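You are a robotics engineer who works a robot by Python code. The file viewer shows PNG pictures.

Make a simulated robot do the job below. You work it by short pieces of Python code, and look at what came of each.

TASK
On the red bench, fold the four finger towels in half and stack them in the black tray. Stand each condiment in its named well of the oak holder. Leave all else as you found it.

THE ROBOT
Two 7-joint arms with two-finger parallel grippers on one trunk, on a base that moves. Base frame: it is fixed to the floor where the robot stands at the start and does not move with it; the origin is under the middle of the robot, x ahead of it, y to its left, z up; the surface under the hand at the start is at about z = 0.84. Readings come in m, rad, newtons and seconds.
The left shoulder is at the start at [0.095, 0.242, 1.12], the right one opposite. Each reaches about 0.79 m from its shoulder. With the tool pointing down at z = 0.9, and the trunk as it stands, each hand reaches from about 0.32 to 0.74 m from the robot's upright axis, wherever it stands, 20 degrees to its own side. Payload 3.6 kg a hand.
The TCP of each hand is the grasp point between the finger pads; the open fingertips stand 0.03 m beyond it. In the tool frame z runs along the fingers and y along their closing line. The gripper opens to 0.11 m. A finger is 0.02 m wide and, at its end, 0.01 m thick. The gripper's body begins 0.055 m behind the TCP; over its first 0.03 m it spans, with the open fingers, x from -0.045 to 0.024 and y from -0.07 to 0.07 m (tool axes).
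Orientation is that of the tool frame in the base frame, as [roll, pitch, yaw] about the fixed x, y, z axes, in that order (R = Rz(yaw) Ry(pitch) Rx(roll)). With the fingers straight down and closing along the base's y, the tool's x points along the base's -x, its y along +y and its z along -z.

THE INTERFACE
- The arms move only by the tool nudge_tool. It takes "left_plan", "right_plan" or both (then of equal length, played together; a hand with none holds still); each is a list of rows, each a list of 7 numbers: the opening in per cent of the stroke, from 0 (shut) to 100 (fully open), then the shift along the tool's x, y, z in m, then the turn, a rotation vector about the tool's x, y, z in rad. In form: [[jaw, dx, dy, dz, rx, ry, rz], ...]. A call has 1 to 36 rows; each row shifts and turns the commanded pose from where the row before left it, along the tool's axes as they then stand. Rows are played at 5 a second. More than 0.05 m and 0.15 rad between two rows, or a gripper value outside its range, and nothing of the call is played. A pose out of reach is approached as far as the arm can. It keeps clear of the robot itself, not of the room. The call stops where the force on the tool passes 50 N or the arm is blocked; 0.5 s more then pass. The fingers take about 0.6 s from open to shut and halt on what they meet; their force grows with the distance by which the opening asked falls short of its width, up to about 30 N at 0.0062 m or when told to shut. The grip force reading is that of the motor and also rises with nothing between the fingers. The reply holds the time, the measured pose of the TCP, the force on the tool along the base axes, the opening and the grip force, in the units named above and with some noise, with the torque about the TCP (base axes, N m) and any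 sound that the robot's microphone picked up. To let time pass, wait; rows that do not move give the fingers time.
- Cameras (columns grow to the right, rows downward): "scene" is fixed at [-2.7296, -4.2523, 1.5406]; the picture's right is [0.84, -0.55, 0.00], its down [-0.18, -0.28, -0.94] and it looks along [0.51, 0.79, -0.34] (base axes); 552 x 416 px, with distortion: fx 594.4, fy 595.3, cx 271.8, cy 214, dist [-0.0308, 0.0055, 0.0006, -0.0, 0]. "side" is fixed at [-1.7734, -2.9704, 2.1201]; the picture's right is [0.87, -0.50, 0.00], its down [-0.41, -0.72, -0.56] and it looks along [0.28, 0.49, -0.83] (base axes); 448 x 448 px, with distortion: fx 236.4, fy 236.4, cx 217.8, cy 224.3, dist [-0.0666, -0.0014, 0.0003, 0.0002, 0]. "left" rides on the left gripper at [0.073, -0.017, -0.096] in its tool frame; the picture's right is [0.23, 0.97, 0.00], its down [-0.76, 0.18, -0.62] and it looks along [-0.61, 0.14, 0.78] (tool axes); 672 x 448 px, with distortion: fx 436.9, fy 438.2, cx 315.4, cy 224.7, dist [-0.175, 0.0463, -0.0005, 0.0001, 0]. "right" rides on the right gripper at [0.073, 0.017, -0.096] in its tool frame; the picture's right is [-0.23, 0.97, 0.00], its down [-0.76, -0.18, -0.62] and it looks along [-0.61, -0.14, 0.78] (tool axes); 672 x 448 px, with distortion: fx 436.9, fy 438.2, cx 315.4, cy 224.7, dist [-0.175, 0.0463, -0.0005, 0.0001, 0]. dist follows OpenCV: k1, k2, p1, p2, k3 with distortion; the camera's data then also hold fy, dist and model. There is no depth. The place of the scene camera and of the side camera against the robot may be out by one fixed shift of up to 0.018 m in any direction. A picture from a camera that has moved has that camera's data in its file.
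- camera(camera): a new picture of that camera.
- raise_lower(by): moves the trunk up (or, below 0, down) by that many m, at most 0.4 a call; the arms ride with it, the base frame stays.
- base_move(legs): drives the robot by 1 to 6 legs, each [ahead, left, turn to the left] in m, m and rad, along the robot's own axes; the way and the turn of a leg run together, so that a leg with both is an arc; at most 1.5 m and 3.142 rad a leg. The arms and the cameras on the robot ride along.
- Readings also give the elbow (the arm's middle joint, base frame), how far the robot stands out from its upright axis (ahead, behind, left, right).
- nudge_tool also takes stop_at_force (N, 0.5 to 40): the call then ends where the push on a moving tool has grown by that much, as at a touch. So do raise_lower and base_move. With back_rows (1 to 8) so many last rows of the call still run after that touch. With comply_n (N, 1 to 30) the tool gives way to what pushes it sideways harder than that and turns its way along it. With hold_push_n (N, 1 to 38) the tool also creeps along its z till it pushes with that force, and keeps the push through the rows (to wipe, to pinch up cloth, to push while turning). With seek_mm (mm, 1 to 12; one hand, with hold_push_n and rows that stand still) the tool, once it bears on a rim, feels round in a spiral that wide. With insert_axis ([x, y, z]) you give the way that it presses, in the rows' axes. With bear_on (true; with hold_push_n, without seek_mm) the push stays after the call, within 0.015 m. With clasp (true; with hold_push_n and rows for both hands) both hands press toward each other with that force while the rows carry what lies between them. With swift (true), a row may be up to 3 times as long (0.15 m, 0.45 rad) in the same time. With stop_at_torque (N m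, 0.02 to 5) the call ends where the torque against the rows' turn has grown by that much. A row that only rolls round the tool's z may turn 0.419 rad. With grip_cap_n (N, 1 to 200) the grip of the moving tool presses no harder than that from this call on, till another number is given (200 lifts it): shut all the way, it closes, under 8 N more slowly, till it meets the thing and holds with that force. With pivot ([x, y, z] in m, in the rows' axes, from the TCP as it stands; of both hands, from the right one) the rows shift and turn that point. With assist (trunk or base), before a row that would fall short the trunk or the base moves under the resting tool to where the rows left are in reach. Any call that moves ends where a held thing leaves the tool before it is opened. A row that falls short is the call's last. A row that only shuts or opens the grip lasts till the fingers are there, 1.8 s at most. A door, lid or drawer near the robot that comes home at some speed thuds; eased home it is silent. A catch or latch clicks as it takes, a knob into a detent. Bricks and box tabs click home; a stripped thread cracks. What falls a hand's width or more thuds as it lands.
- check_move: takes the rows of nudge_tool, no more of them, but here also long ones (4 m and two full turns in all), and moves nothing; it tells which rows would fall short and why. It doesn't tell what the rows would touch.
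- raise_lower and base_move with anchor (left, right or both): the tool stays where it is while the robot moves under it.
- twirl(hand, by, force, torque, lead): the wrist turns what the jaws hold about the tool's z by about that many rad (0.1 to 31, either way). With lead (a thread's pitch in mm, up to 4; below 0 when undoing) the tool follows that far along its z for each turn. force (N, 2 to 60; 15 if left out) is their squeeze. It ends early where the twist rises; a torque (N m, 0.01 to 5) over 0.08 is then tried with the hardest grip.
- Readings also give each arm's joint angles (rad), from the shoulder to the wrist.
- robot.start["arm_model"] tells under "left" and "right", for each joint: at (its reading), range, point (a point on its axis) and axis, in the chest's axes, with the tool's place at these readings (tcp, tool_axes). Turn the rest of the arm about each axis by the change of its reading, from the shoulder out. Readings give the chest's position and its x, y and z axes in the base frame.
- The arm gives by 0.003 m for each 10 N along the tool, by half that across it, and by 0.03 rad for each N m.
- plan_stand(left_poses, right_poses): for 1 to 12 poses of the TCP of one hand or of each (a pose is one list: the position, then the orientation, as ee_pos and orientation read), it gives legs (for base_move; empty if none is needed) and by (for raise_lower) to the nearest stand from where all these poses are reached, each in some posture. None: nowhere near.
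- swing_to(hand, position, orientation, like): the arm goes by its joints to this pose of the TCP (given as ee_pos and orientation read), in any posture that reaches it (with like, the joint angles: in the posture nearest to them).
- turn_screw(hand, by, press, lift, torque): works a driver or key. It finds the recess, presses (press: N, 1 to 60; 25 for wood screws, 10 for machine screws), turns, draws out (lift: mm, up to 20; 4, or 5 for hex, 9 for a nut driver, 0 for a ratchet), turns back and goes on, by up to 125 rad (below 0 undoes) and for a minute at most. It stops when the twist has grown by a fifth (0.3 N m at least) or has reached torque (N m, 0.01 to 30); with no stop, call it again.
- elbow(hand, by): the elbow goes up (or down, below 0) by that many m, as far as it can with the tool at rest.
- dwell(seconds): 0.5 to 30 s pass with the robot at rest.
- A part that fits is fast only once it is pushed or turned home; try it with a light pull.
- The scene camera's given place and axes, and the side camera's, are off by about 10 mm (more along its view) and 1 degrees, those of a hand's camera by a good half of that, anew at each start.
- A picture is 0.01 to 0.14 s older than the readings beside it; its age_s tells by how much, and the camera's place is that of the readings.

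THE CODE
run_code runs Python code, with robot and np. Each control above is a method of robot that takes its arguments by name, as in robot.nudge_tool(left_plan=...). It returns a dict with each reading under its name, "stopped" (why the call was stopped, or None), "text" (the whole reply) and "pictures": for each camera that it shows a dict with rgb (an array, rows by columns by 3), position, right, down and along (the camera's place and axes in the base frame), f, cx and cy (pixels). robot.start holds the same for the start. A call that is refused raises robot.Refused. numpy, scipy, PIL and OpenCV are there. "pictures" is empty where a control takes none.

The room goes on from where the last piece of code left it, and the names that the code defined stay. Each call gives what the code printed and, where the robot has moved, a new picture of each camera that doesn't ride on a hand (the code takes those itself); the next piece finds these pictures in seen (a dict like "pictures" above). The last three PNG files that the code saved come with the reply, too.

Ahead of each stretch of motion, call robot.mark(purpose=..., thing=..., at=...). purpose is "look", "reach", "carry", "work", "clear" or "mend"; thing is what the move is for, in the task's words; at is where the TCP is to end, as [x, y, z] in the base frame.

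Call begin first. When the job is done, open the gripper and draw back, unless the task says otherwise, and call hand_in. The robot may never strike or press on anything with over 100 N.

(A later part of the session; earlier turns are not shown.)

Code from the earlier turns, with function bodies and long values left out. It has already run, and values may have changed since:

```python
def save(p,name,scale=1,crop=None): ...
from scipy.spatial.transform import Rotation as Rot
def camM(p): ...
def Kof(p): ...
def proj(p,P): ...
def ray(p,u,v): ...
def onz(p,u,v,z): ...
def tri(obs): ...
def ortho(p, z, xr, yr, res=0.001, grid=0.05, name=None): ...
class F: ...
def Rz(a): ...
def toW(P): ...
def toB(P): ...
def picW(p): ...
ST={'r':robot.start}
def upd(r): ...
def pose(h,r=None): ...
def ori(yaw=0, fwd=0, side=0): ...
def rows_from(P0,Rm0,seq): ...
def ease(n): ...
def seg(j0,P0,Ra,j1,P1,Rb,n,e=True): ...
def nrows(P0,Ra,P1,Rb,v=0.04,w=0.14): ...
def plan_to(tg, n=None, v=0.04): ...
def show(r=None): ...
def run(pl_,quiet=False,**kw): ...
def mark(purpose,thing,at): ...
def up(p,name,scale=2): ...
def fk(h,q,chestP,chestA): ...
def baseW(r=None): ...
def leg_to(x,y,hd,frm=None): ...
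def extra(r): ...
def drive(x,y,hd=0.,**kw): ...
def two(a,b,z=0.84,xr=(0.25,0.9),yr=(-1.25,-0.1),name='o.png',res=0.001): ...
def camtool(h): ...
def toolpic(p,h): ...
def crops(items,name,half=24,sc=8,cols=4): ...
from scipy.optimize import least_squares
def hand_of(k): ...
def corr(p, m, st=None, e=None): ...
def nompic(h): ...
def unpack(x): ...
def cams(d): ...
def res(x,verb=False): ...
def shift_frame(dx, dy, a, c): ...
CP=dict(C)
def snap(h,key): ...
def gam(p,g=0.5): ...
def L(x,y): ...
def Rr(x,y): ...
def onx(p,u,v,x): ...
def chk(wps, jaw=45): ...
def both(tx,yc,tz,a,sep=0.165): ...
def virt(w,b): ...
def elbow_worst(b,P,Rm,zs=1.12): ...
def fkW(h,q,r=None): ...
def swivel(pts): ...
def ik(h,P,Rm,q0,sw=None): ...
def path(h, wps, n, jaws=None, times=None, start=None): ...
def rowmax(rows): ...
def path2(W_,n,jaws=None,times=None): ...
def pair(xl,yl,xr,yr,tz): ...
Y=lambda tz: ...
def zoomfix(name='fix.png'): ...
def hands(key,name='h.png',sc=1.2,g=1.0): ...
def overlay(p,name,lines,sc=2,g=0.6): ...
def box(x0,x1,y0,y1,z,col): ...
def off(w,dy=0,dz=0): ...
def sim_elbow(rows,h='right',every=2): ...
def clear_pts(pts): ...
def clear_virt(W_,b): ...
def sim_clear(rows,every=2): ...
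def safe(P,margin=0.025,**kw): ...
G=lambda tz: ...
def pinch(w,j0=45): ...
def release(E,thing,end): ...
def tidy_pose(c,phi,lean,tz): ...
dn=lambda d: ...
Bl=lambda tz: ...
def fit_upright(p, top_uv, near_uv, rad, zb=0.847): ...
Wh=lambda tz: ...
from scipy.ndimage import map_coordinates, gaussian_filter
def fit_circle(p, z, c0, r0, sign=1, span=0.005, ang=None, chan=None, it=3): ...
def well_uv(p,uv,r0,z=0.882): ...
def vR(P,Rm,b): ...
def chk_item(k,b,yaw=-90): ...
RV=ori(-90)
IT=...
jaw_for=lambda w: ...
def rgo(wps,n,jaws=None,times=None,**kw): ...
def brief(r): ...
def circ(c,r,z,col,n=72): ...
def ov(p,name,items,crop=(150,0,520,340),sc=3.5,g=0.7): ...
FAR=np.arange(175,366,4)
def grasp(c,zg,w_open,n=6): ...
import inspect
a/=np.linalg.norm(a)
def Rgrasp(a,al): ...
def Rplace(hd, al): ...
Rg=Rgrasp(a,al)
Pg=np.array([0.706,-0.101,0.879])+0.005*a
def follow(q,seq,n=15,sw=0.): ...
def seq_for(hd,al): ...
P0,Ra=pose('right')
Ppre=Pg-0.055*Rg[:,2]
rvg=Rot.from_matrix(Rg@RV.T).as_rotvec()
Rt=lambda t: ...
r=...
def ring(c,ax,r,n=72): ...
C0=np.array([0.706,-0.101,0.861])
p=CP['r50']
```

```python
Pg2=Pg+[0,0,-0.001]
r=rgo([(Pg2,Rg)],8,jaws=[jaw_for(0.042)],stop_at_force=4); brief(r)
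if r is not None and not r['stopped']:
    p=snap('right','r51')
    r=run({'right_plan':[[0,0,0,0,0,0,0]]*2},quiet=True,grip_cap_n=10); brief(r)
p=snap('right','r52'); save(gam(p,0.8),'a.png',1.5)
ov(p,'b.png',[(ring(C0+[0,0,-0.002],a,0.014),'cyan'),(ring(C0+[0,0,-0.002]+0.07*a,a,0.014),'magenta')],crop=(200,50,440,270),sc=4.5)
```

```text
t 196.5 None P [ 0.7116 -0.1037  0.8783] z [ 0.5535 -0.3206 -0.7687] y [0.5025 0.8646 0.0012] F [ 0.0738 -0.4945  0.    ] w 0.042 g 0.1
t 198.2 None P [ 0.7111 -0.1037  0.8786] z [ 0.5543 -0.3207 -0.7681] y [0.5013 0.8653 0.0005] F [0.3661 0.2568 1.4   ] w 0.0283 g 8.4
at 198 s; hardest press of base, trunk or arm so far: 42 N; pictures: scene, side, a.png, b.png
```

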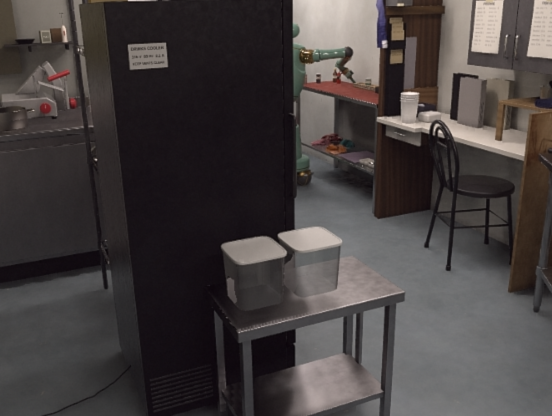

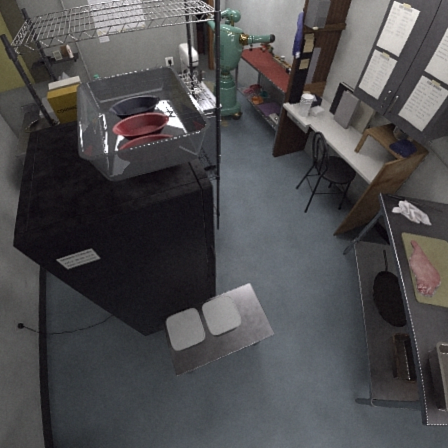

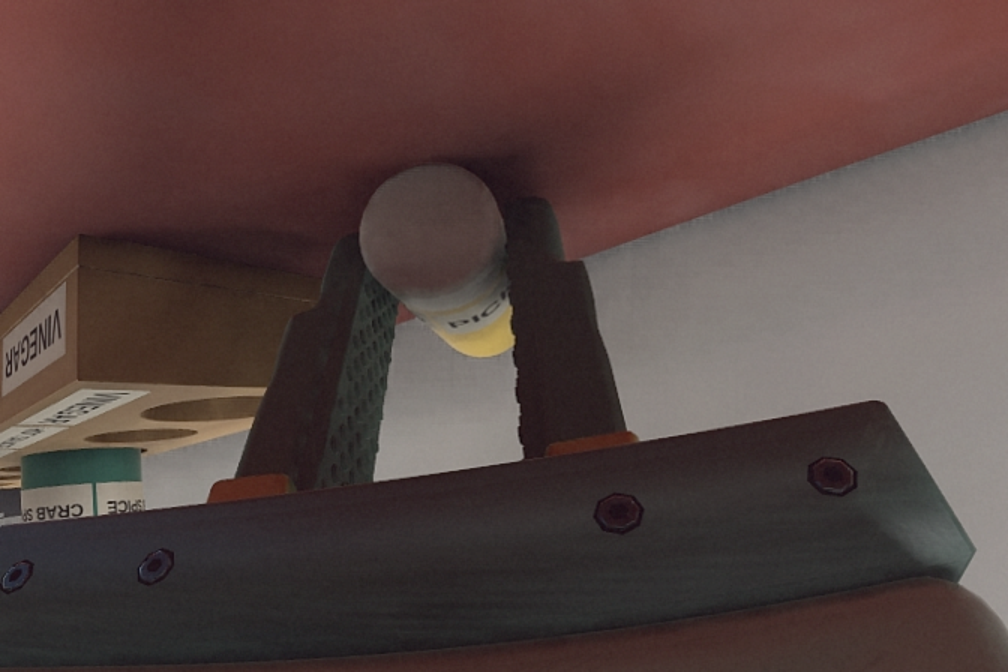

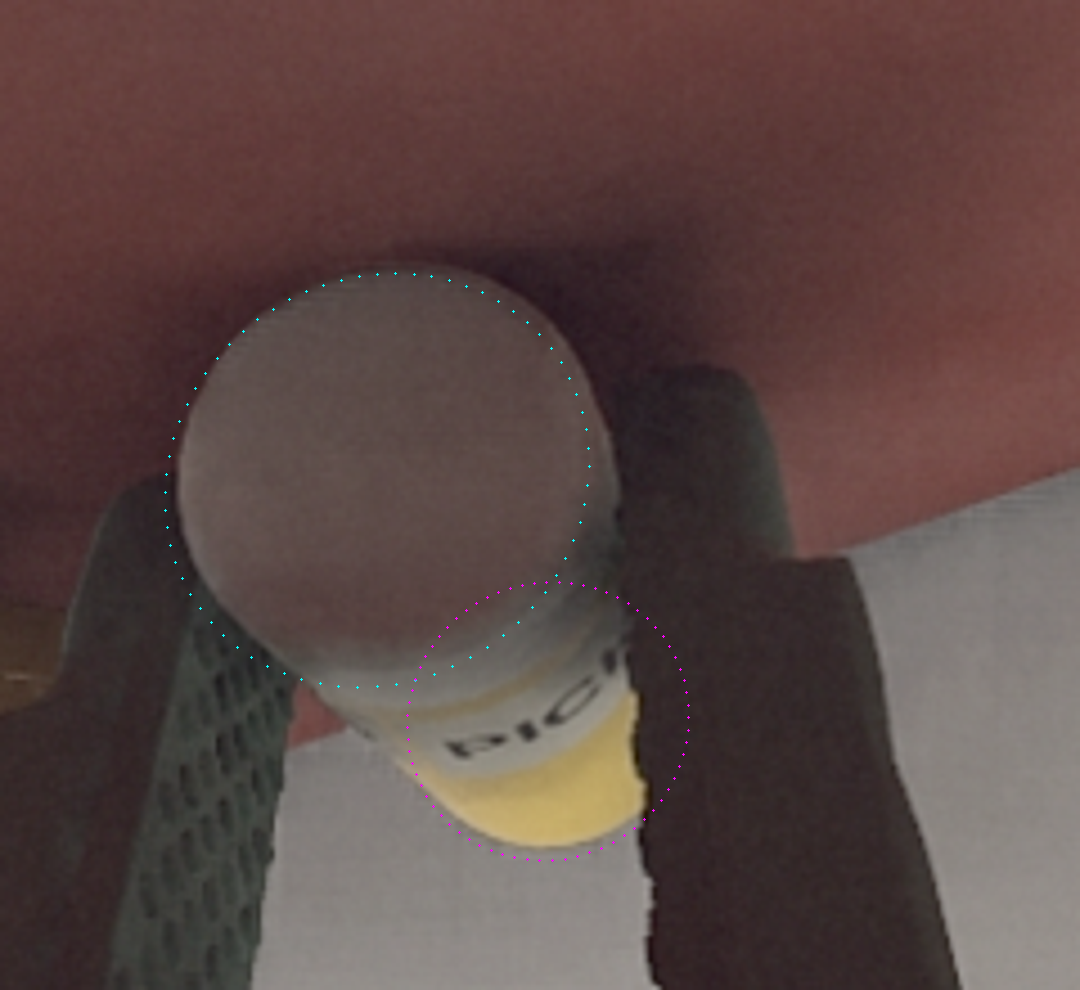

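```python
P0,Ra=pose('right')
capT=Ra.T@(C0+[0,0,-0.0025]-P0); print('cap in tool',capT); capT[1]=0; axT=np.array([-0.766,0,0.6428]); baseT=capT+0.070*axT
Rp=Rplace(0,40); print('base off',Rp@baseT,'cap off',Rp@capT)
wellP=np.array([0.7130,-0.5005])
Phov=np.r_[wellP,0.875+0.028]-Rp@baseT; print(Phov)
rvp=Rot.from_matrix(Rp@Ra.T).as_rotvec(); Rt=lambda t:Rot.from_rotvec(rvp*t).as_matrix()@Ra
mark('carry','picks',Phov-[0,0,0.049])
r=rgo([(P0+[-0.005,0.002,0.05],Ra),(np.array([0.675,-0.19,1.005]),Rt(0.33)),(np.array([0.672,-0.37,1.02]),Rt(0.78)),(np.array([Phov[0]-0.003,-0.485,0.995]),Rt(0.98)),(Phov,Rp)],34,times=np.array([0,0.15,0.39,0.68,0.88,1.0])); brief(r)
p=snap('right','r53'); save(gam(p,0.8),'a.png',1.5)
ortho(p,0.875,(0.64,0.79),(-0.62,-0.34),res=0.0003,grid=0.02,name='b.png')
print(ST['r']['right_joint angles'],toW(ST['r']['right_elbow']))
```

```text
cap in tool [ 0.0173 -0.0003  0.0117]
base off [ 0.0201  0.     -0.0643] cap off [0.0201 0.     0.0057]
[ 0.6929 -0.5005  0.9673]
rows too long (0.0254, 0.1793)
[1.99, 0.897, -2.136, 1.92, -2.779, 1.73, -1.59] [ 0.5239 -0.2943  1.144 ]
at 198 s; hardest press of base, trunk or arm so far: 42 N; pictures: a.png, b.png
```

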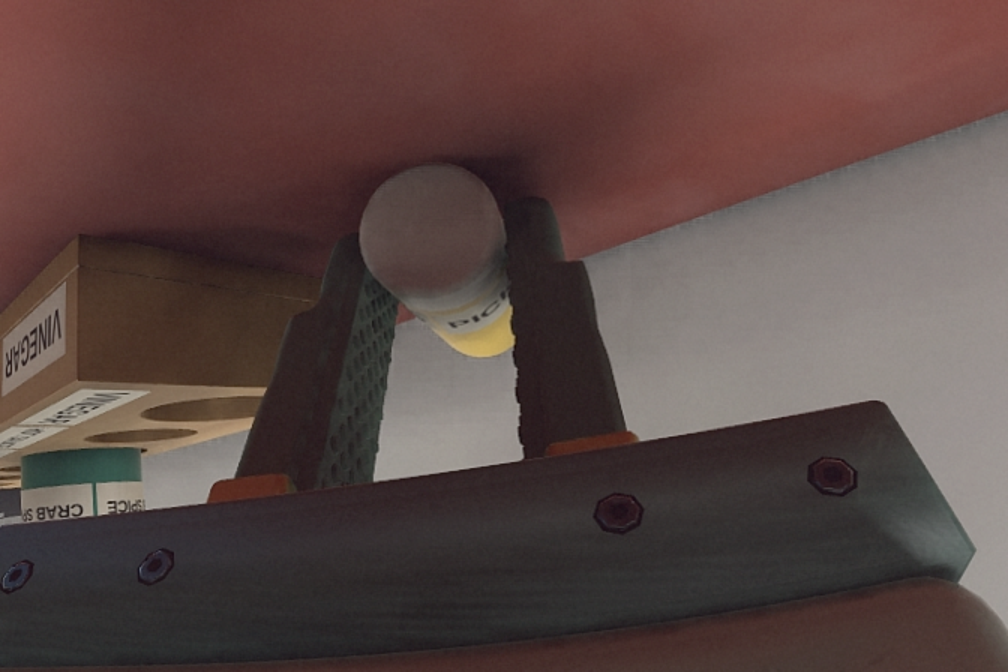

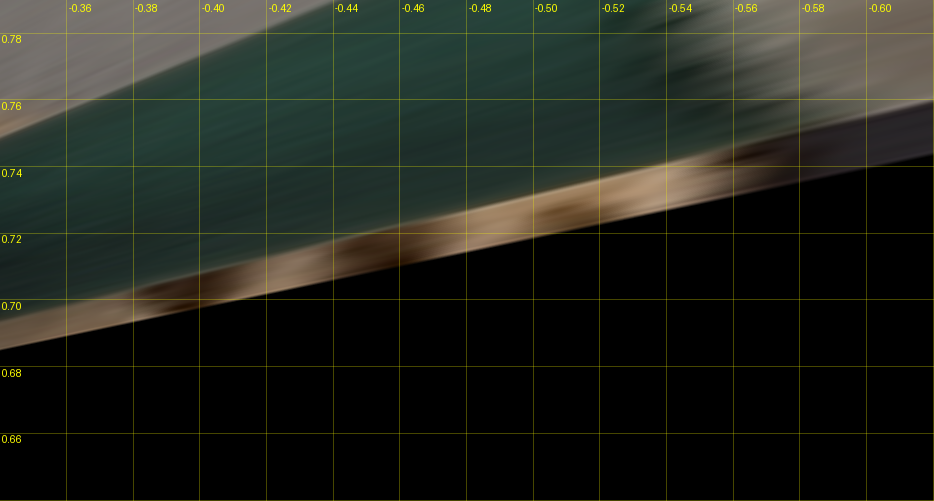

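```python
wps=[(P0+[-0.005,0.002,0.045],Rt(0.01)),(np.array([0.675,-0.19,1.005]),Rt(0.33)),(np.array([0.672,-0.37,1.02]),Rt(0.76)),(np.array([Phov[0]-0.003,-0.485,0.995]),Rt(0.975)),(Phov,Rp)]
tm=np.array([0,0.085,0.375,0.72,0.925,1.0])
print(rowmax(path('right',wps,36,None,tm)))
r=rgo(wps,36,times=tm)
if r is not None:
    brief(r)
    p=snap('right','r53'); save(gam(p,0.8),'a.png',1.5)
    ortho(p,0.875,(0.64,0.79),(-0.62,-0.34),res=0.0003,grid=0.02,name='b.png')
    print(ST['r']['right_joint angles'],toW(ST['r']['right_elbow']))
```

```text
(0.02, 0.1283)
t 205.8 None P [ 0.6918 -0.501   0.9672] z [ 0.7675 -0.0066 -0.641 ] y [-0.003  -1.      0.0068] F [-1.0732 -0.2613 -0.9   ] w 0.0283 g 8.2
[2.571, 2.084, -1.991, 1.618, -2.194, 1.161, -0.389] [ 0.2688 -0.4559  1.016 ]
at 206 s; hardest press of base, trunk or arm so far: 42 N; pictures: scene, side, a.png, b.png
```

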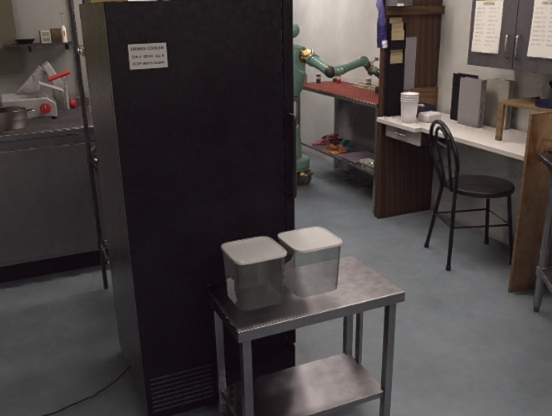

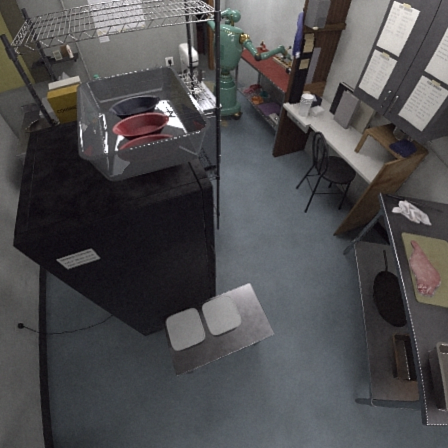

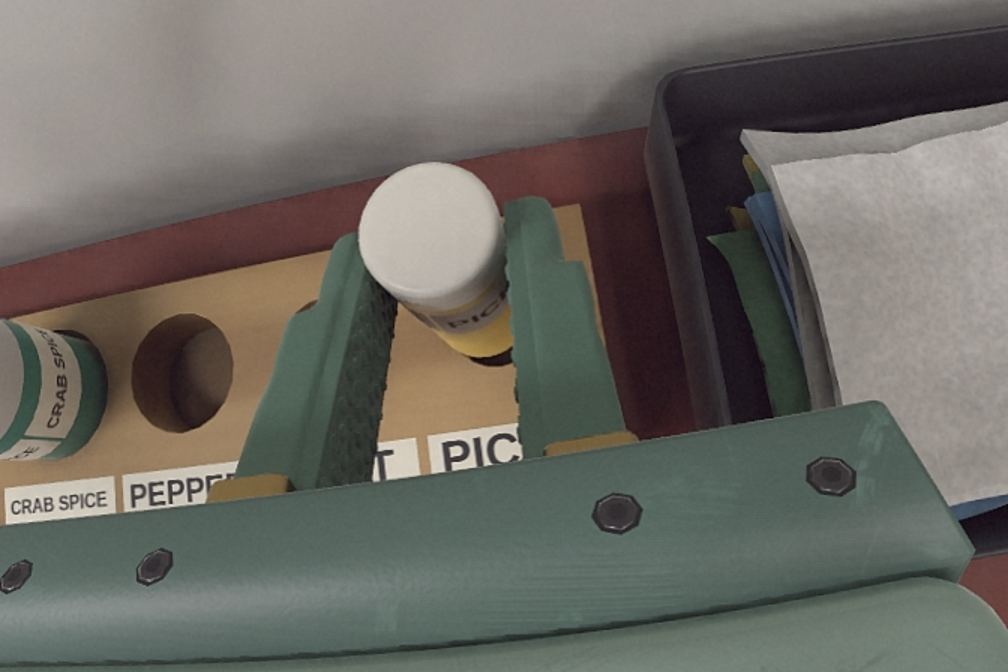

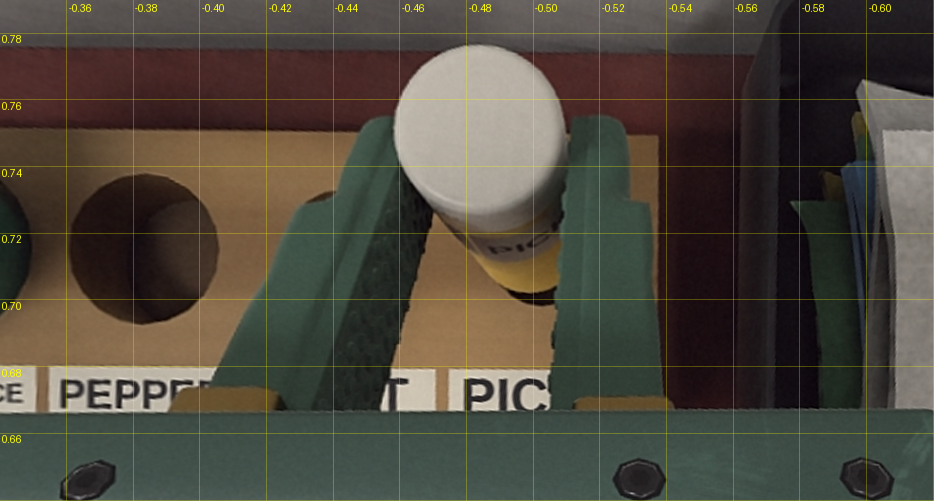

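```python
def fit_fixed(p,z,c0,r,sign,span,ang,chan=None):
    img=p['rgb'].astype(float); g=gaussian_filter(np.sqrt(img.mean(2) if chan is None else np.maximum(img@np.array(chan),0)),0.5)
    c=np.array(c0,float)
    for k in range(3):
        s=np.linspace(-span,span,61)/(1 if k==0 else 2); pts=[]
        for t in np.radians(ang):
            d=np.array([np.cos(t),np.sin(t)]); X=c+np.outer(r+s,d); uv=proj(p,np.c_[X,np.full(len(s),z)])
            v=map_coordinates(g,[uv[:,1],uv[:,0]],order=3,prefilter=False); i=np.argmax(np.gradient(v)*sign)
            if 0<i<60: pts.append(X[i])
        pts=np.array(pts)
        if len(pts)<6: return None
        o=least_squares(lambda x:np.linalg.norm(pts-x,axis=1)-r,c,loss='cauchy',f_scale=0.0003); c=o.x
    return c,float(np.mean(abs(o.fun)<0.0004)),len(pts)
p=CP['r53']; P,R=pose('right'); B=P+R@baseT; print('base model',B)
print('pepper',fit_circle(p,0.875,(0.715,-0.3835),0.022,1,0.003))
fw=fit_fixed(p,0.875,(0.714,-0.5025),0.0157,1,0.002,np.arange(155,193,2)); print('picks well',fw)
fb=fit_fixed(p,B[2],B[:2]+[0.0005,0],0.014,-1,0.002,np.arange(125,200,2),chan=[1,1,-1.5]); print('base',fb)
ov(p,'a.png',[circ(fw[0],0.0157,0.875,'yellow'),circ(fb[0],0.014,B[2],'cyan'),(ring(P+R@capT,R@axT,0.014),'magenta')],crop=(220,90,400,270),sc=6)
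```

```text
base model [ 0.712  -0.5015  0.903 ]
pepper (array([ 0.7154, -0.383 ]), np.float64(0.022403839273242687), 1.0, 90)
picks well (array([ 0.7142, -0.5025]), 1.0, 19)
base (array([ 0.711 , -0.5021]), 1.0, 38)
at 206 s; hardest press of base, trunk or arm so far: 42 N; pictures: a.png
```

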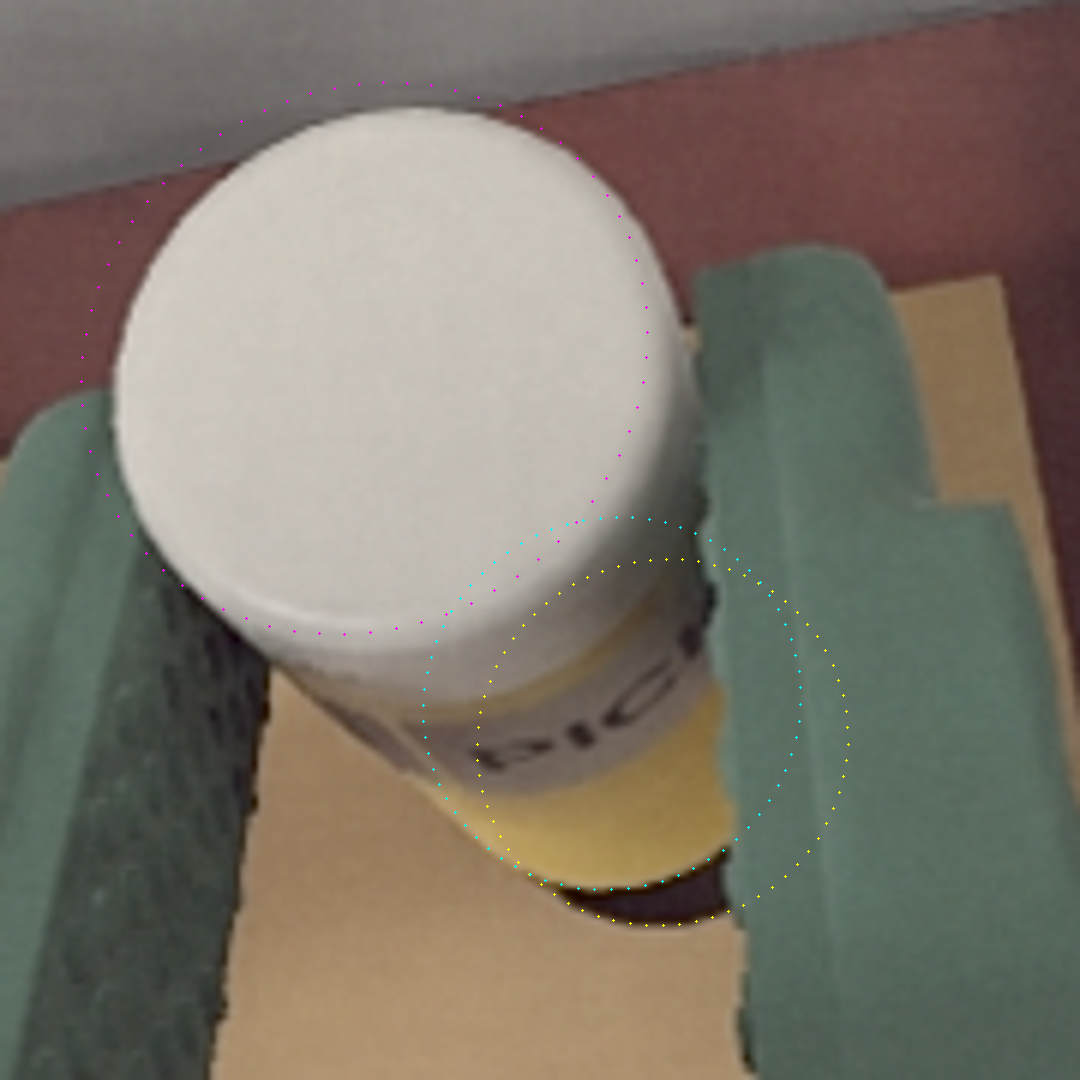

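```python
baseT=R.T@(np.r_[fb[0],B[2]]-P); wellP=fw[0]
r=rgo([(np.r_[wellP,0.881]-Rp@baseT,Rp)],5); brief(r)
p=snap('right','r54'); P,R=pose('right'); B=P+R@baseT; print('base model',B)
print('pepper',fit_circle(p,0.875,(0.715,-0.3835),0.022,1,0.003))
fw=fit_fixed(p,0.875,wellP,0.0157,1,0.0012,np.arange(140,197,2)); print('picks well',fw)
ov(p,'a.png',[circ(wellP,0.0157,0.875,'yellow'),circ(B,0.014,B[2],'cyan')],crop=(260,170,380,270),sc=9)
```

```text
t 207.0 None P [ 0.6952 -0.501   0.9458] z [ 0.765   0.0033 -0.644 ] y [-0.0003 -1.     -0.0055] F [-1.271  -0.2908 -0.8   ] w 0.0283 g 8.4
base model [ 0.7142 -0.5013  0.8815]
pepper (array([ 0.7155, -0.3828]), np.float64(0.02244397064175584), 1.0, 90)
picks well (array([ 0.7142, -0.5026]), 1.0, 29)
at 207 s; hardest press of base, trunk or arm so far: 42 N; pictures: scene, side, a.png
```

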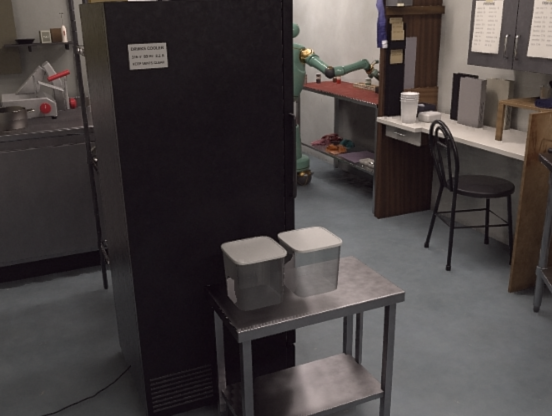

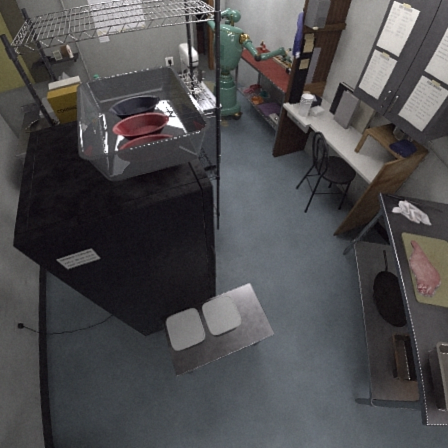

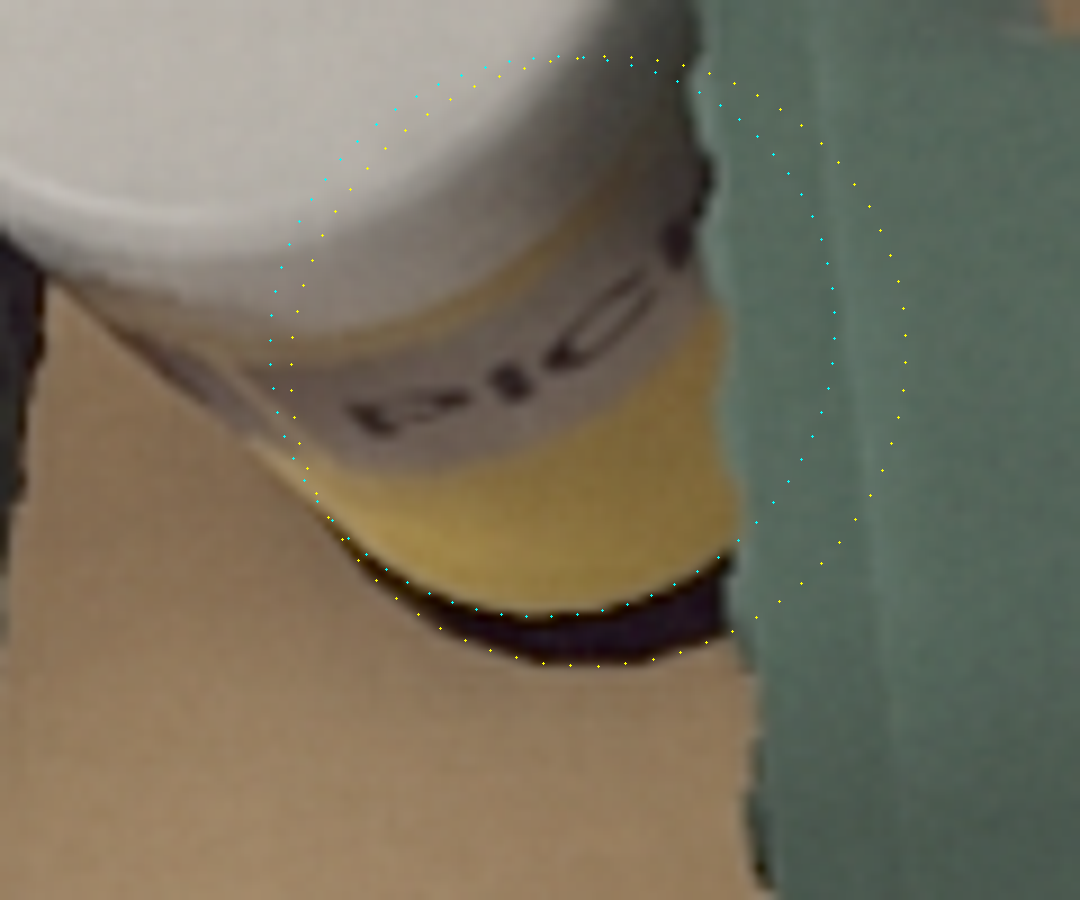

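```python
P,R=pose('right')
r=rgo([(P+[0,-0.001,-0.004],R),(P+[0,-0.001,-0.033],R)],9,stop_at_force=4); brief(r)
p=snap('right','r55'); save(gam(p,0.8),'a.png',1.5); P,R=pose('right'); print(P+R@baseT)
```

```text
t 209.2 stopped in row 9 (right hand): the force on the tool changed by as much as was asked; the commanded pose now lies on the row's line, as far along as the tool got P [ 0.6948 -0.5016  0.9211] z [ 0.7663  0.0013 -0.6425] y [-0.0018 -1.     -0.0042] F [-1.5087 -0.7307  1.5   ] w 0.0283 g 8.8
  >> ["stopped in row 9 (right hand): the force on the tool changed by as much as was asked; the commanded pose now lies on the row's line, as far along as the tool got"]
[ 0.7139 -0.5021  0.8568]
at 209 s; hardest press of base, trunk or arm so far: 42 N; pictures: scene, side, a.png
```

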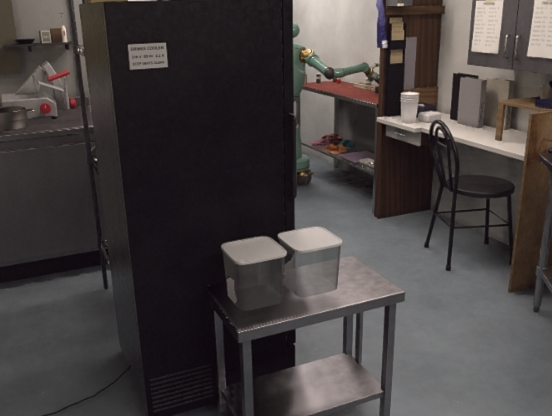

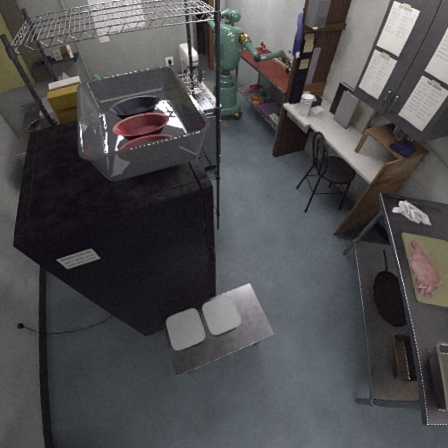

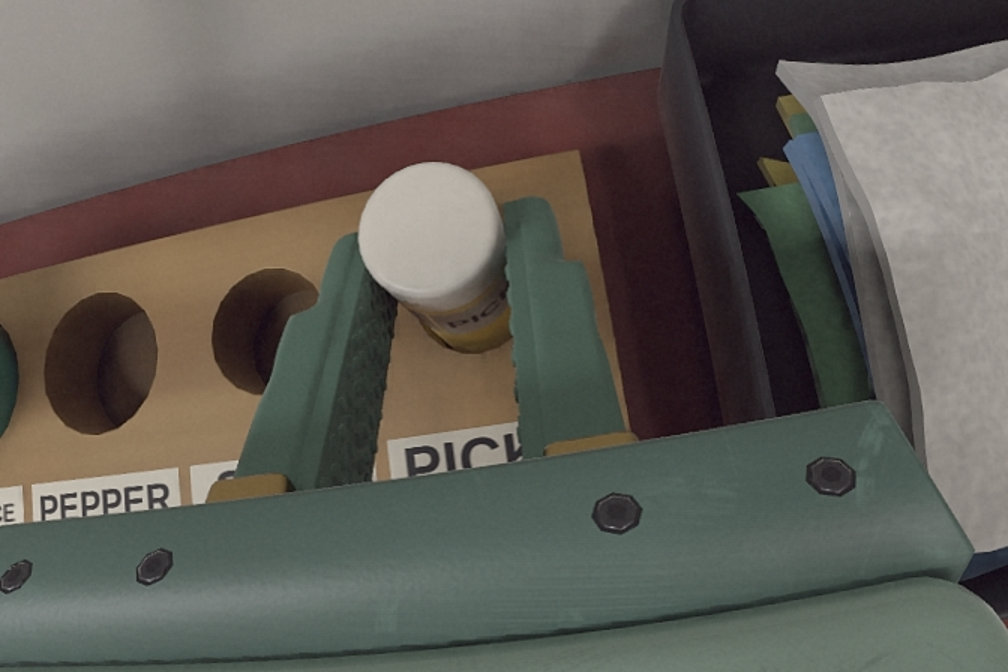

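```python
P0,Ra=pose('right')
mark('clear','picks',P0-0.06*Ra[:,2]+[0,0,0.02])
r=run({'right_plan':[[jaw_for(0.045),0,0,0,0,0,0]]},quiet=True); brief(r)
p=snap('right','r56'); save(gam(p,0.8),'a.png',1.2)
rvs=Rot.from_matrix(RV@Ra.T).as_rotvec(); Rt=lambda t:Rot.from_rotvec(rvs*t).as_matrix()@Ra
s=IT['salt']
wps=[(P0-0.05*Ra[:,2]+[0,0,0.012],Ra),(np.array([0.60,-0.40,1.02]),Rt(0.25)),(np.array([0.47,0.08,1.025]),Rt(0.88)),(np.array([s[0],s[1],0.99]),RV)]
tm=np.array([0,0.16,0.36,0.78,1.0]); jw=[jaw_for(0.046),jaw_for(0.05),jaw_for(0.055),jaw_for(0.055)]
rows=path('right',wps,28,jw,tm); print(rowmax(rows), robot.check_move(right_plan=rows)['text'])
```

```text
t 209.8 None P [ 0.6947 -0.5024  0.9204] z [ 0.7663  0.0013 -0.6425] y [-0.0018 -1.     -0.0042] F [-0.9448 -0.4443 -0.1   ] w 0.0454 g 0.0
(0.0618, 0.1408) every row is in reach
at 210 s; hardest press of base, trunk or arm so far: 42 N; pictures: scene, side, a.png
```

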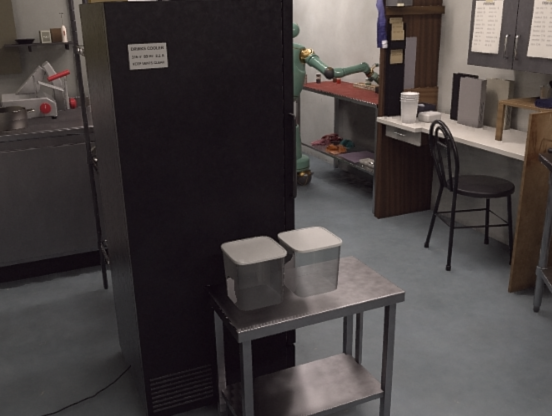

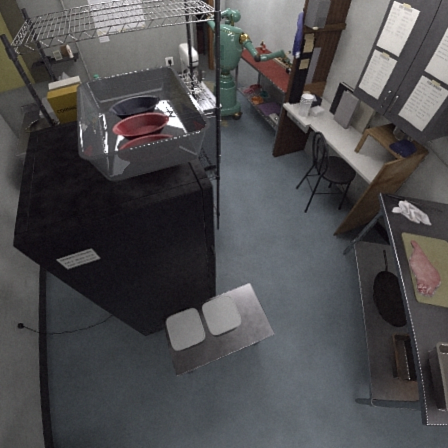

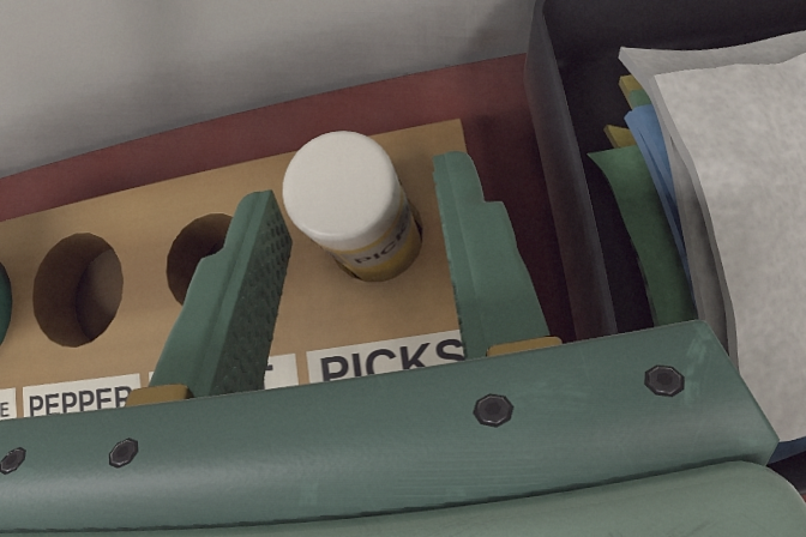

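```python
r=rgo([(P0-0.055*Ra[:,2]+[0,0,0.015],Ra)],4); brief(r)
p=snap('right','r57'); save(gam(p,0.8),'a.png',1.5)
print('pepper',fit_circle(p,0.875,(0.715,-0.383),0.022,1,0.003)); print('salt',fit_circle(CP['r55'],0.875,(0.715,-0.4428),0.018,1,0.003,ang=np.arange(-20,170,3)))
mark('reach','salt',[s[0],s[1],0.925])
wps=[(np.array([0.595,-0.40,1.02]),Rt(0.2)),(np.array([0.47,0.08,1.025]),Rt(0.86)),(np.array([s[0],s[1],0.99]),RV)]
r=rgo(wps,27,jw[1:],np.array([0,0.2,0.74,1.0])); brief(r)
p=snap('right','r58'); save(gam(p,0.8),'b.png',1.5)
print(ST['r']['right_joint angles'],toW(ST['r']['right_elbow']))
```

```text
t 211.2 None P [ 0.653  -0.5016  0.9723] z [ 0.765   0.0013 -0.644 ] y [-0.0018 -1.     -0.0042] F [-0.9595 -0.3454 -0.4   ] w 0.0454 g 0.0
pepper (array([ 0.7155, -0.3824]), np.float64(0.022437651950668366), 1.0, 90)
salt (array([ 0.7149, -0.4428]), np.float64(0.018365310161058943), 1.0, 64)
NOT RUN: right hand would fall short: row 13, 14 (row 13: joint 4 at its end (1 is at the shoulder); short by 0.037 m and 0.087 rad; another posture of the arm reaches the last pose; with assist the robot looks for a place from which the rows are in reach)
[2.464, 2.18, -1.866, 1.731, -2.175, 1.206, -0.407] [ 0.2343 -0.4547  1.012 ]
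at 211 s; hardest press of base, trunk or arm so far: 42 N; pictures: scene, side, a.png, b.png
```

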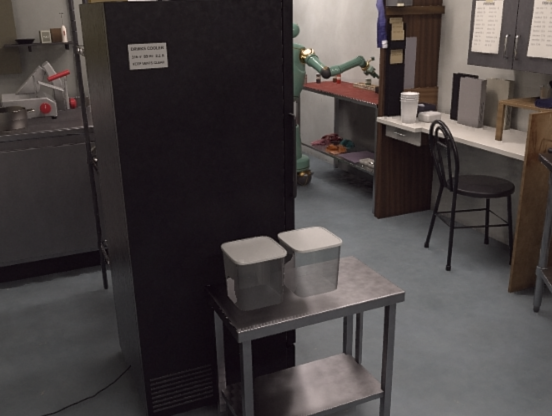

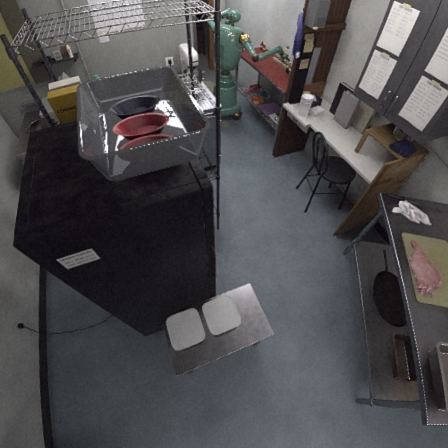

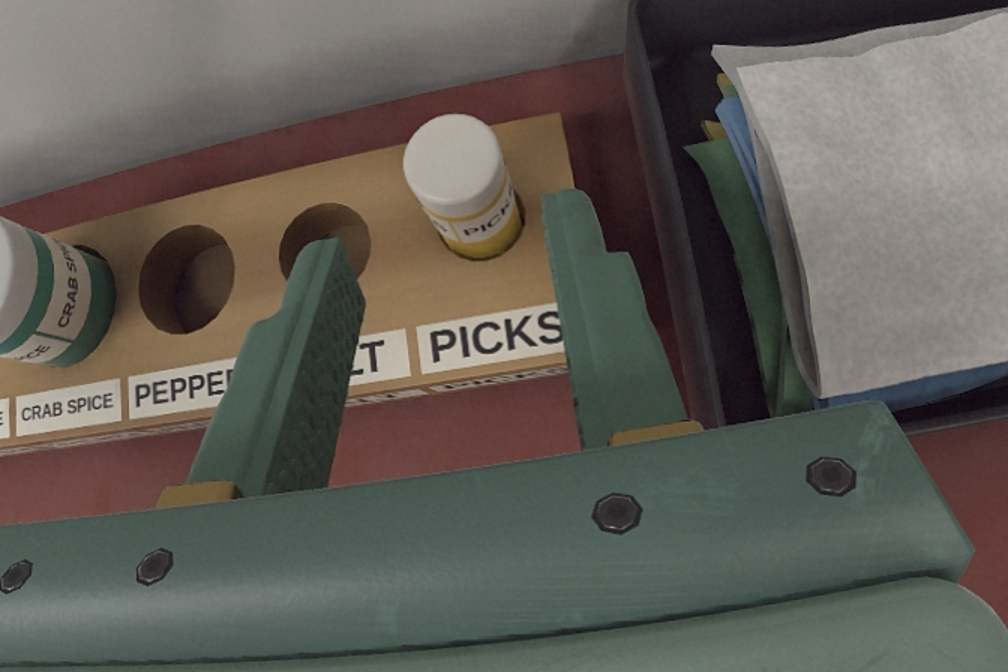

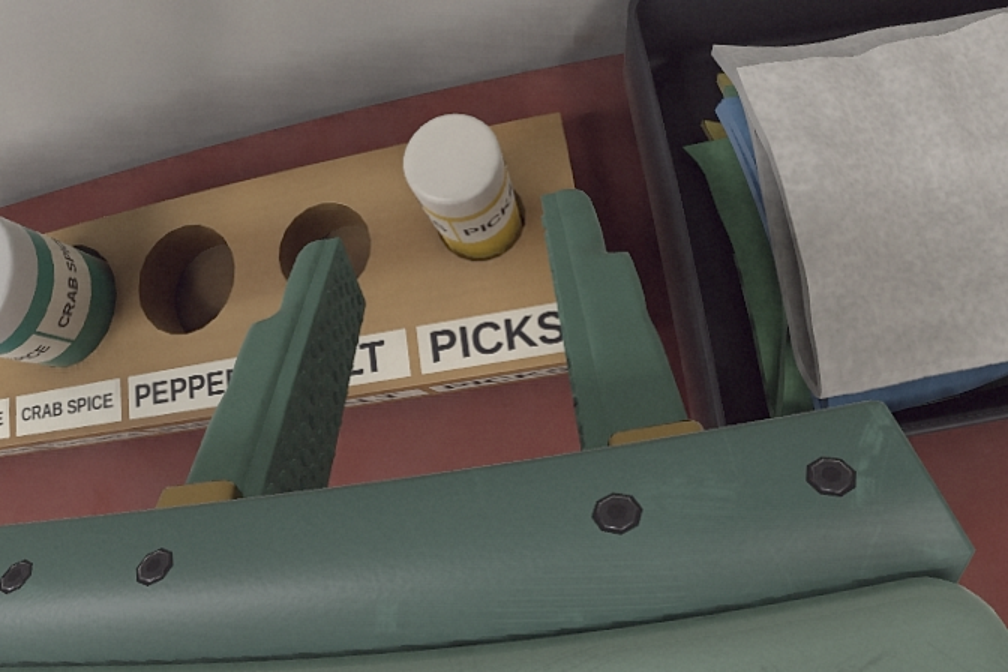

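```python
wps=[(np.array([0.63,-0.40,1.015]),Rt(0.25)),(np.array([0.565,-0.05,1.02]),Rt(0.85)),(np.array([0.455,0.20,1.01]),RV),(np.array([s[0],s[1],0.99]),RV)]
r=rgo(wps,27,[jaw_for(0.05)]+[jaw_for(0.055)]*3,np.array([0,0.2,0.58,0.88,1.0])); brief(r)
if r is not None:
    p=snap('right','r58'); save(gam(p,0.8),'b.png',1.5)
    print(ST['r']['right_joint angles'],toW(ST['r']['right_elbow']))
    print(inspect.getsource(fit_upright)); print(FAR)
```

```text
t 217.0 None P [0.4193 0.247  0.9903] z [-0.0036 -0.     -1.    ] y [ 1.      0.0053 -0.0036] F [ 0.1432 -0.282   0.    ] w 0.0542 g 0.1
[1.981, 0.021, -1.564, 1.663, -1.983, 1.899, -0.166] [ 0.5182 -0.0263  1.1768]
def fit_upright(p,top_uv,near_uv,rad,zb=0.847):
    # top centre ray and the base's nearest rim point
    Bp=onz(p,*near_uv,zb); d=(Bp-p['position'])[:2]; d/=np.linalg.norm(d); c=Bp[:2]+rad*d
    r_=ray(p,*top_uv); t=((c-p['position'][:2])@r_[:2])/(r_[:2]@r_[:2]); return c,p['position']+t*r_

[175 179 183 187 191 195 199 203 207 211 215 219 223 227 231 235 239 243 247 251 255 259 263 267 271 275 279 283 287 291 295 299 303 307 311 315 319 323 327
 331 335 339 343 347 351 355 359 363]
at 217 s; hardest press of base, trunk or arm so far: 42 N; pictures: scene, side, b.png
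```

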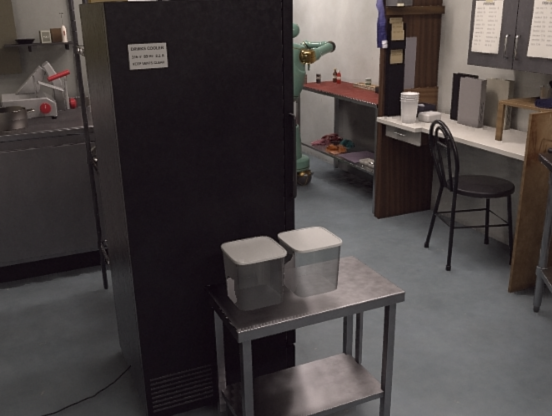

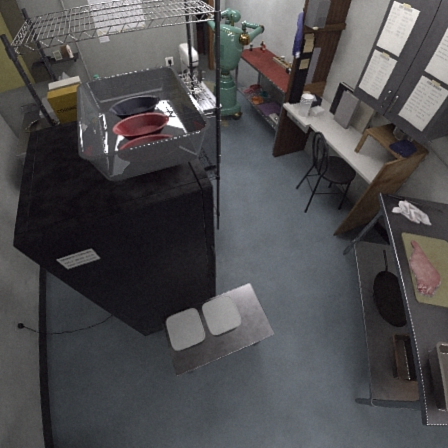

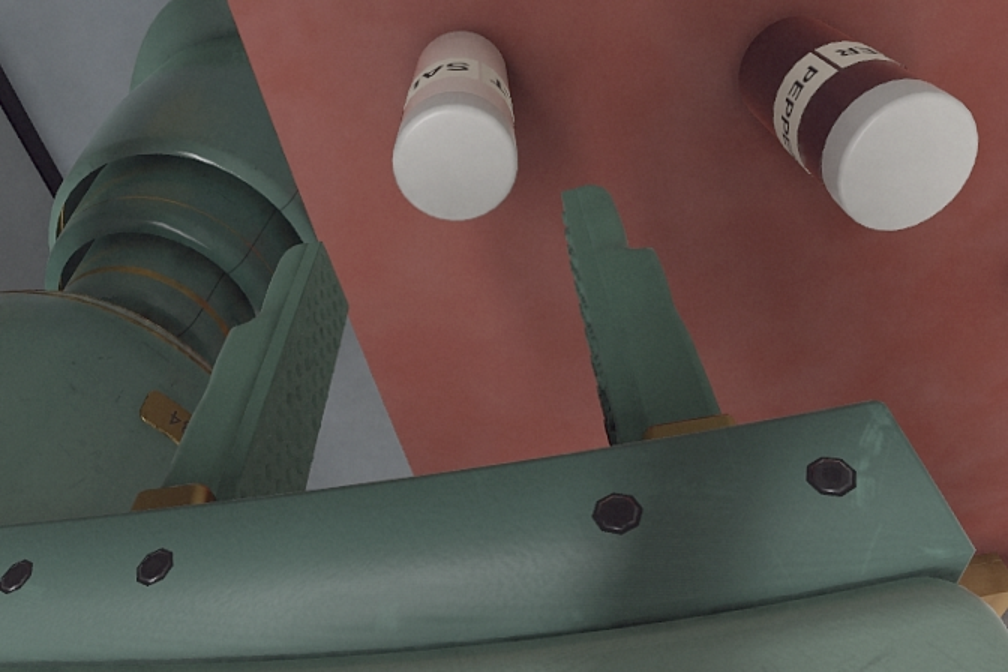

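```python
p=CP['r58']; P,R=pose('right')
fb=fit_fixed(p,0.847,(0.4215,0.248),0.0165,-1,0.004,np.arange(30,150,3),chan=[0,1,1]); print('salt base',fb)
for zt in (0.922,0.925,0.928):
    print(zt,fit_circle(p,zt,(0.4215,0.248),0.0168,-1,0.004,ang=FAR,chan=[0,1,1]), fit_circle(p,zt+0.002,(0.544,0.228),0.0208,-1,0.004,ang=np.arange(-130,50,4),chan=[0,1,1]))
fp=fit_fixed(p,0.847,(0.544,0.228),0.0205,1,0.004,np.arange(85,200,3),chan=[1,0,0]); print('pepper base',fp)
ov(p,'a.png',[circ(fb[0],0.0165,0.847,'cyan'),circ(fb[0],0.0168,0.925,'magenta'),circ(fp[0],0.0205,0.847,'cyan'),circ(fp[0],0.0208,0.927,'magenta')],crop=(240,0,672,180),sc=3)
```

```text
salt base (array([0.425 , 0.2465]), 0.4411764705882353, 34)
0.922 (array([0.4209, 0.2516]), np.float64(0.01708647431704838), 1.0, 48) (array([0.5485, 0.2289]), np.float64(0.021325701926416002), 1.0, 45)
0.925 (array([0.4213, 0.2529]), np.float64(0.0167809453060903), 1.0, 48) (array([0.5466, 0.2306]), np.float64(0.02094218478854987), 1.0, 45)
0.928 (array([0.4222, 0.2478]), np.float64(0.01449748236812929), 0.3235294117647059, 34) (array([0.5447, 0.2323]), np.float64(0.02055500796418756), 1.0, 45)
pepper base (array([0.5425, 0.229 ]), 0.2903225806451613, 31)
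at 217 s; hardest press of base, trunk or arm so far: 42 N; pictures: a.png
```

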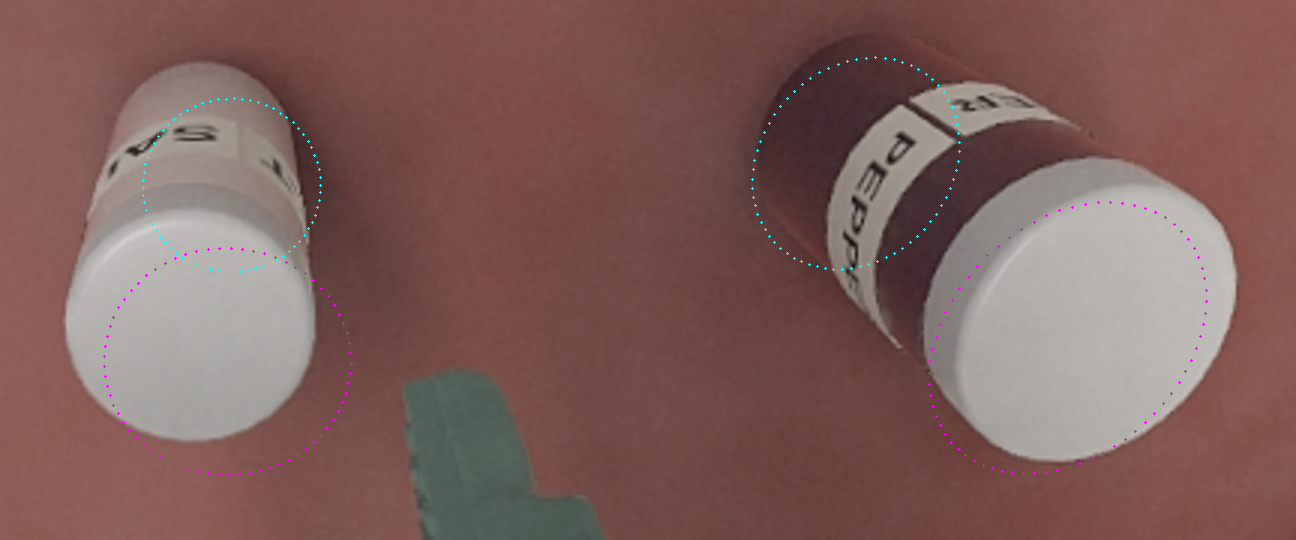

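```python
fb=fit_fixed(p,0.847,(0.4213,0.254),0.0165,-1,0.0025,np.arange(30,150,3),chan=[0,1,1]); print('salt base',fb)
fp=fit_fixed(p,0.847,(0.544,0.233),0.0205,1,0.003,np.arange(85,200,3),chan=[1,0,0]); print('pepper base',fp)
for zt in (0.925,0.927,0.929,0.931):
    print(zt,fit_circle(p,zt,(0.4215,0.254),0.0166,-1,0.003,ang=FAR,chan=[0,1,1]))
ov(p,'a.png',[circ(fb[0],0.0165,0.847,'cyan'),circ(fb[0],0.0166,0.928,'magenta'),circ(fp[0],0.0205,0.847,'cyan'),circ(fp[0],0.0206,0.930,'magenta')],crop=(240,0,672,180),sc=3)
```

```text
salt base (array([0.4212, 0.254 ]), 1.0, 40)
pepper base (array([0.5434, 0.2335]), 0.9487179487179487, 39)
0.925 (array([0.4213, 0.2529]), np.float64(0.016781362251451944), 1.0, 48)
0.927 (array([0.4216, 0.2537]), np.float64(0.016570930066035147), 1.0, 48)
0.929 (array([0.4218, 0.2546]), np.float64(0.01637352593547057), 1.0, 48)
0.931 (array([0.4221, 0.2554]), np.float64(0.016167609503430012), 1.0, 48)
at 217 s; hardest press of base, trunk or arm so far: 42 N; pictures: a.png
```

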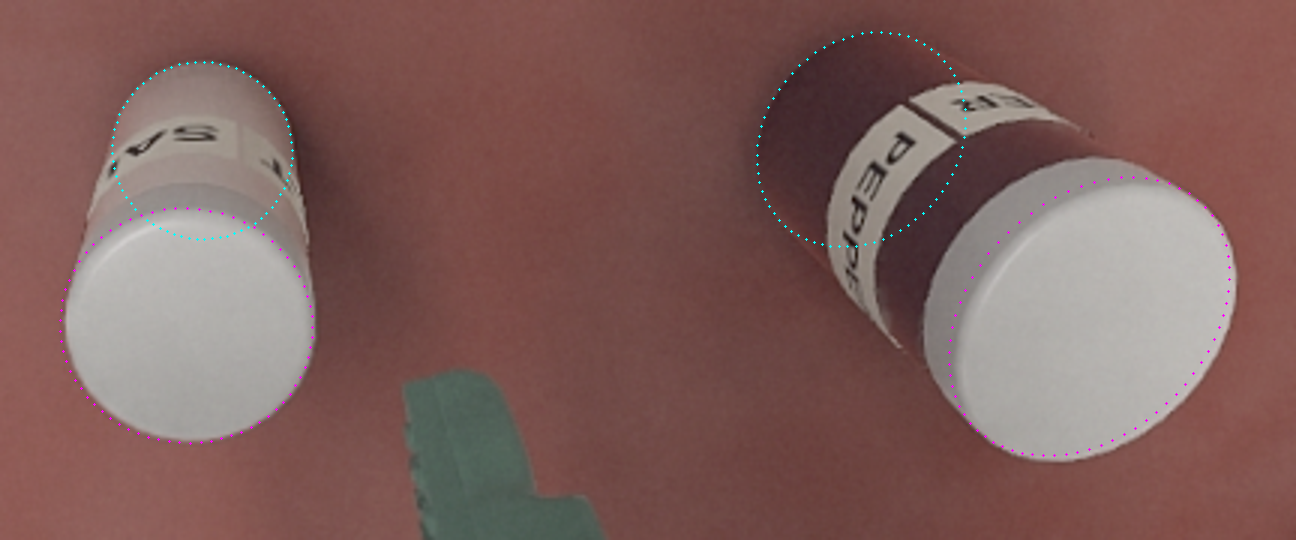

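```python
IT['salt']=(0.4214,0.254,0.928,0.0165); IT['pepper']=(0.5435,0.2335,0.931,0.0205)
def grasp2(c,zg,w_open,cap=12,n=7):
    P,R=pose('right')
    r=rgo([(np.array([c[0],c[1],zg+0.6*(P[2]-zg)]),RV),(np.array([c[0],c[1],zg]),RV)],n,[jaw_for(w_open)]*2); brief(r)
    if r is None or r['stopped']: return None
    r=run({'right_plan':[[0,0,0,0,0,0,0]]*2},quiet=True,grip_cap_n=cap); brief(r); return r
r=grasp2(IT['salt'],0.924,0.052)
p=snap('right','r59'); P,R=pose('right'); Pgr=P.copy()
fb=fit_fixed(p,0.847,P[:2],0.0165,-1,0.003,np.arange(40,140,3),chan=[0,1,1]); print('salt base',fb,fb[0]-P[:2])
baseT=R.T@(np.r_[fb[0],0.847]-P); print(baseT)
ov(p,'a.png',[circ(fb[0],0.0165,0.847,'cyan'),circ(fb[0],0.0166,0.928,'magenta')],crop=(180,30,430,330),sc=3.5)
```

```text
t 218.9 None P [0.4217 0.2542 0.9238] z [ 0.0036 -0.002  -1.    ] y [ 1.     -0.0036  0.0036] F [-0.0841 -0.1137 -0.1   ] w 0.0514 g 0.0
t 220.4 None P [0.4218 0.2545 0.9243] z [ 0.0026 -0.002  -1.    ] y [ 1.     -0.0037  0.0026] F [0.1786 0.8355 1.4   ] w 0.0334 g 11.3
salt base (array([0.4221, 0.2543]), 1.0, 34) [ 0.0003 -0.0002]
[-0.      0.0001  0.0773]
at 220 s; hardest press of base, trunk or arm so far: 42 N; pictures: scene, side, a.png
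```

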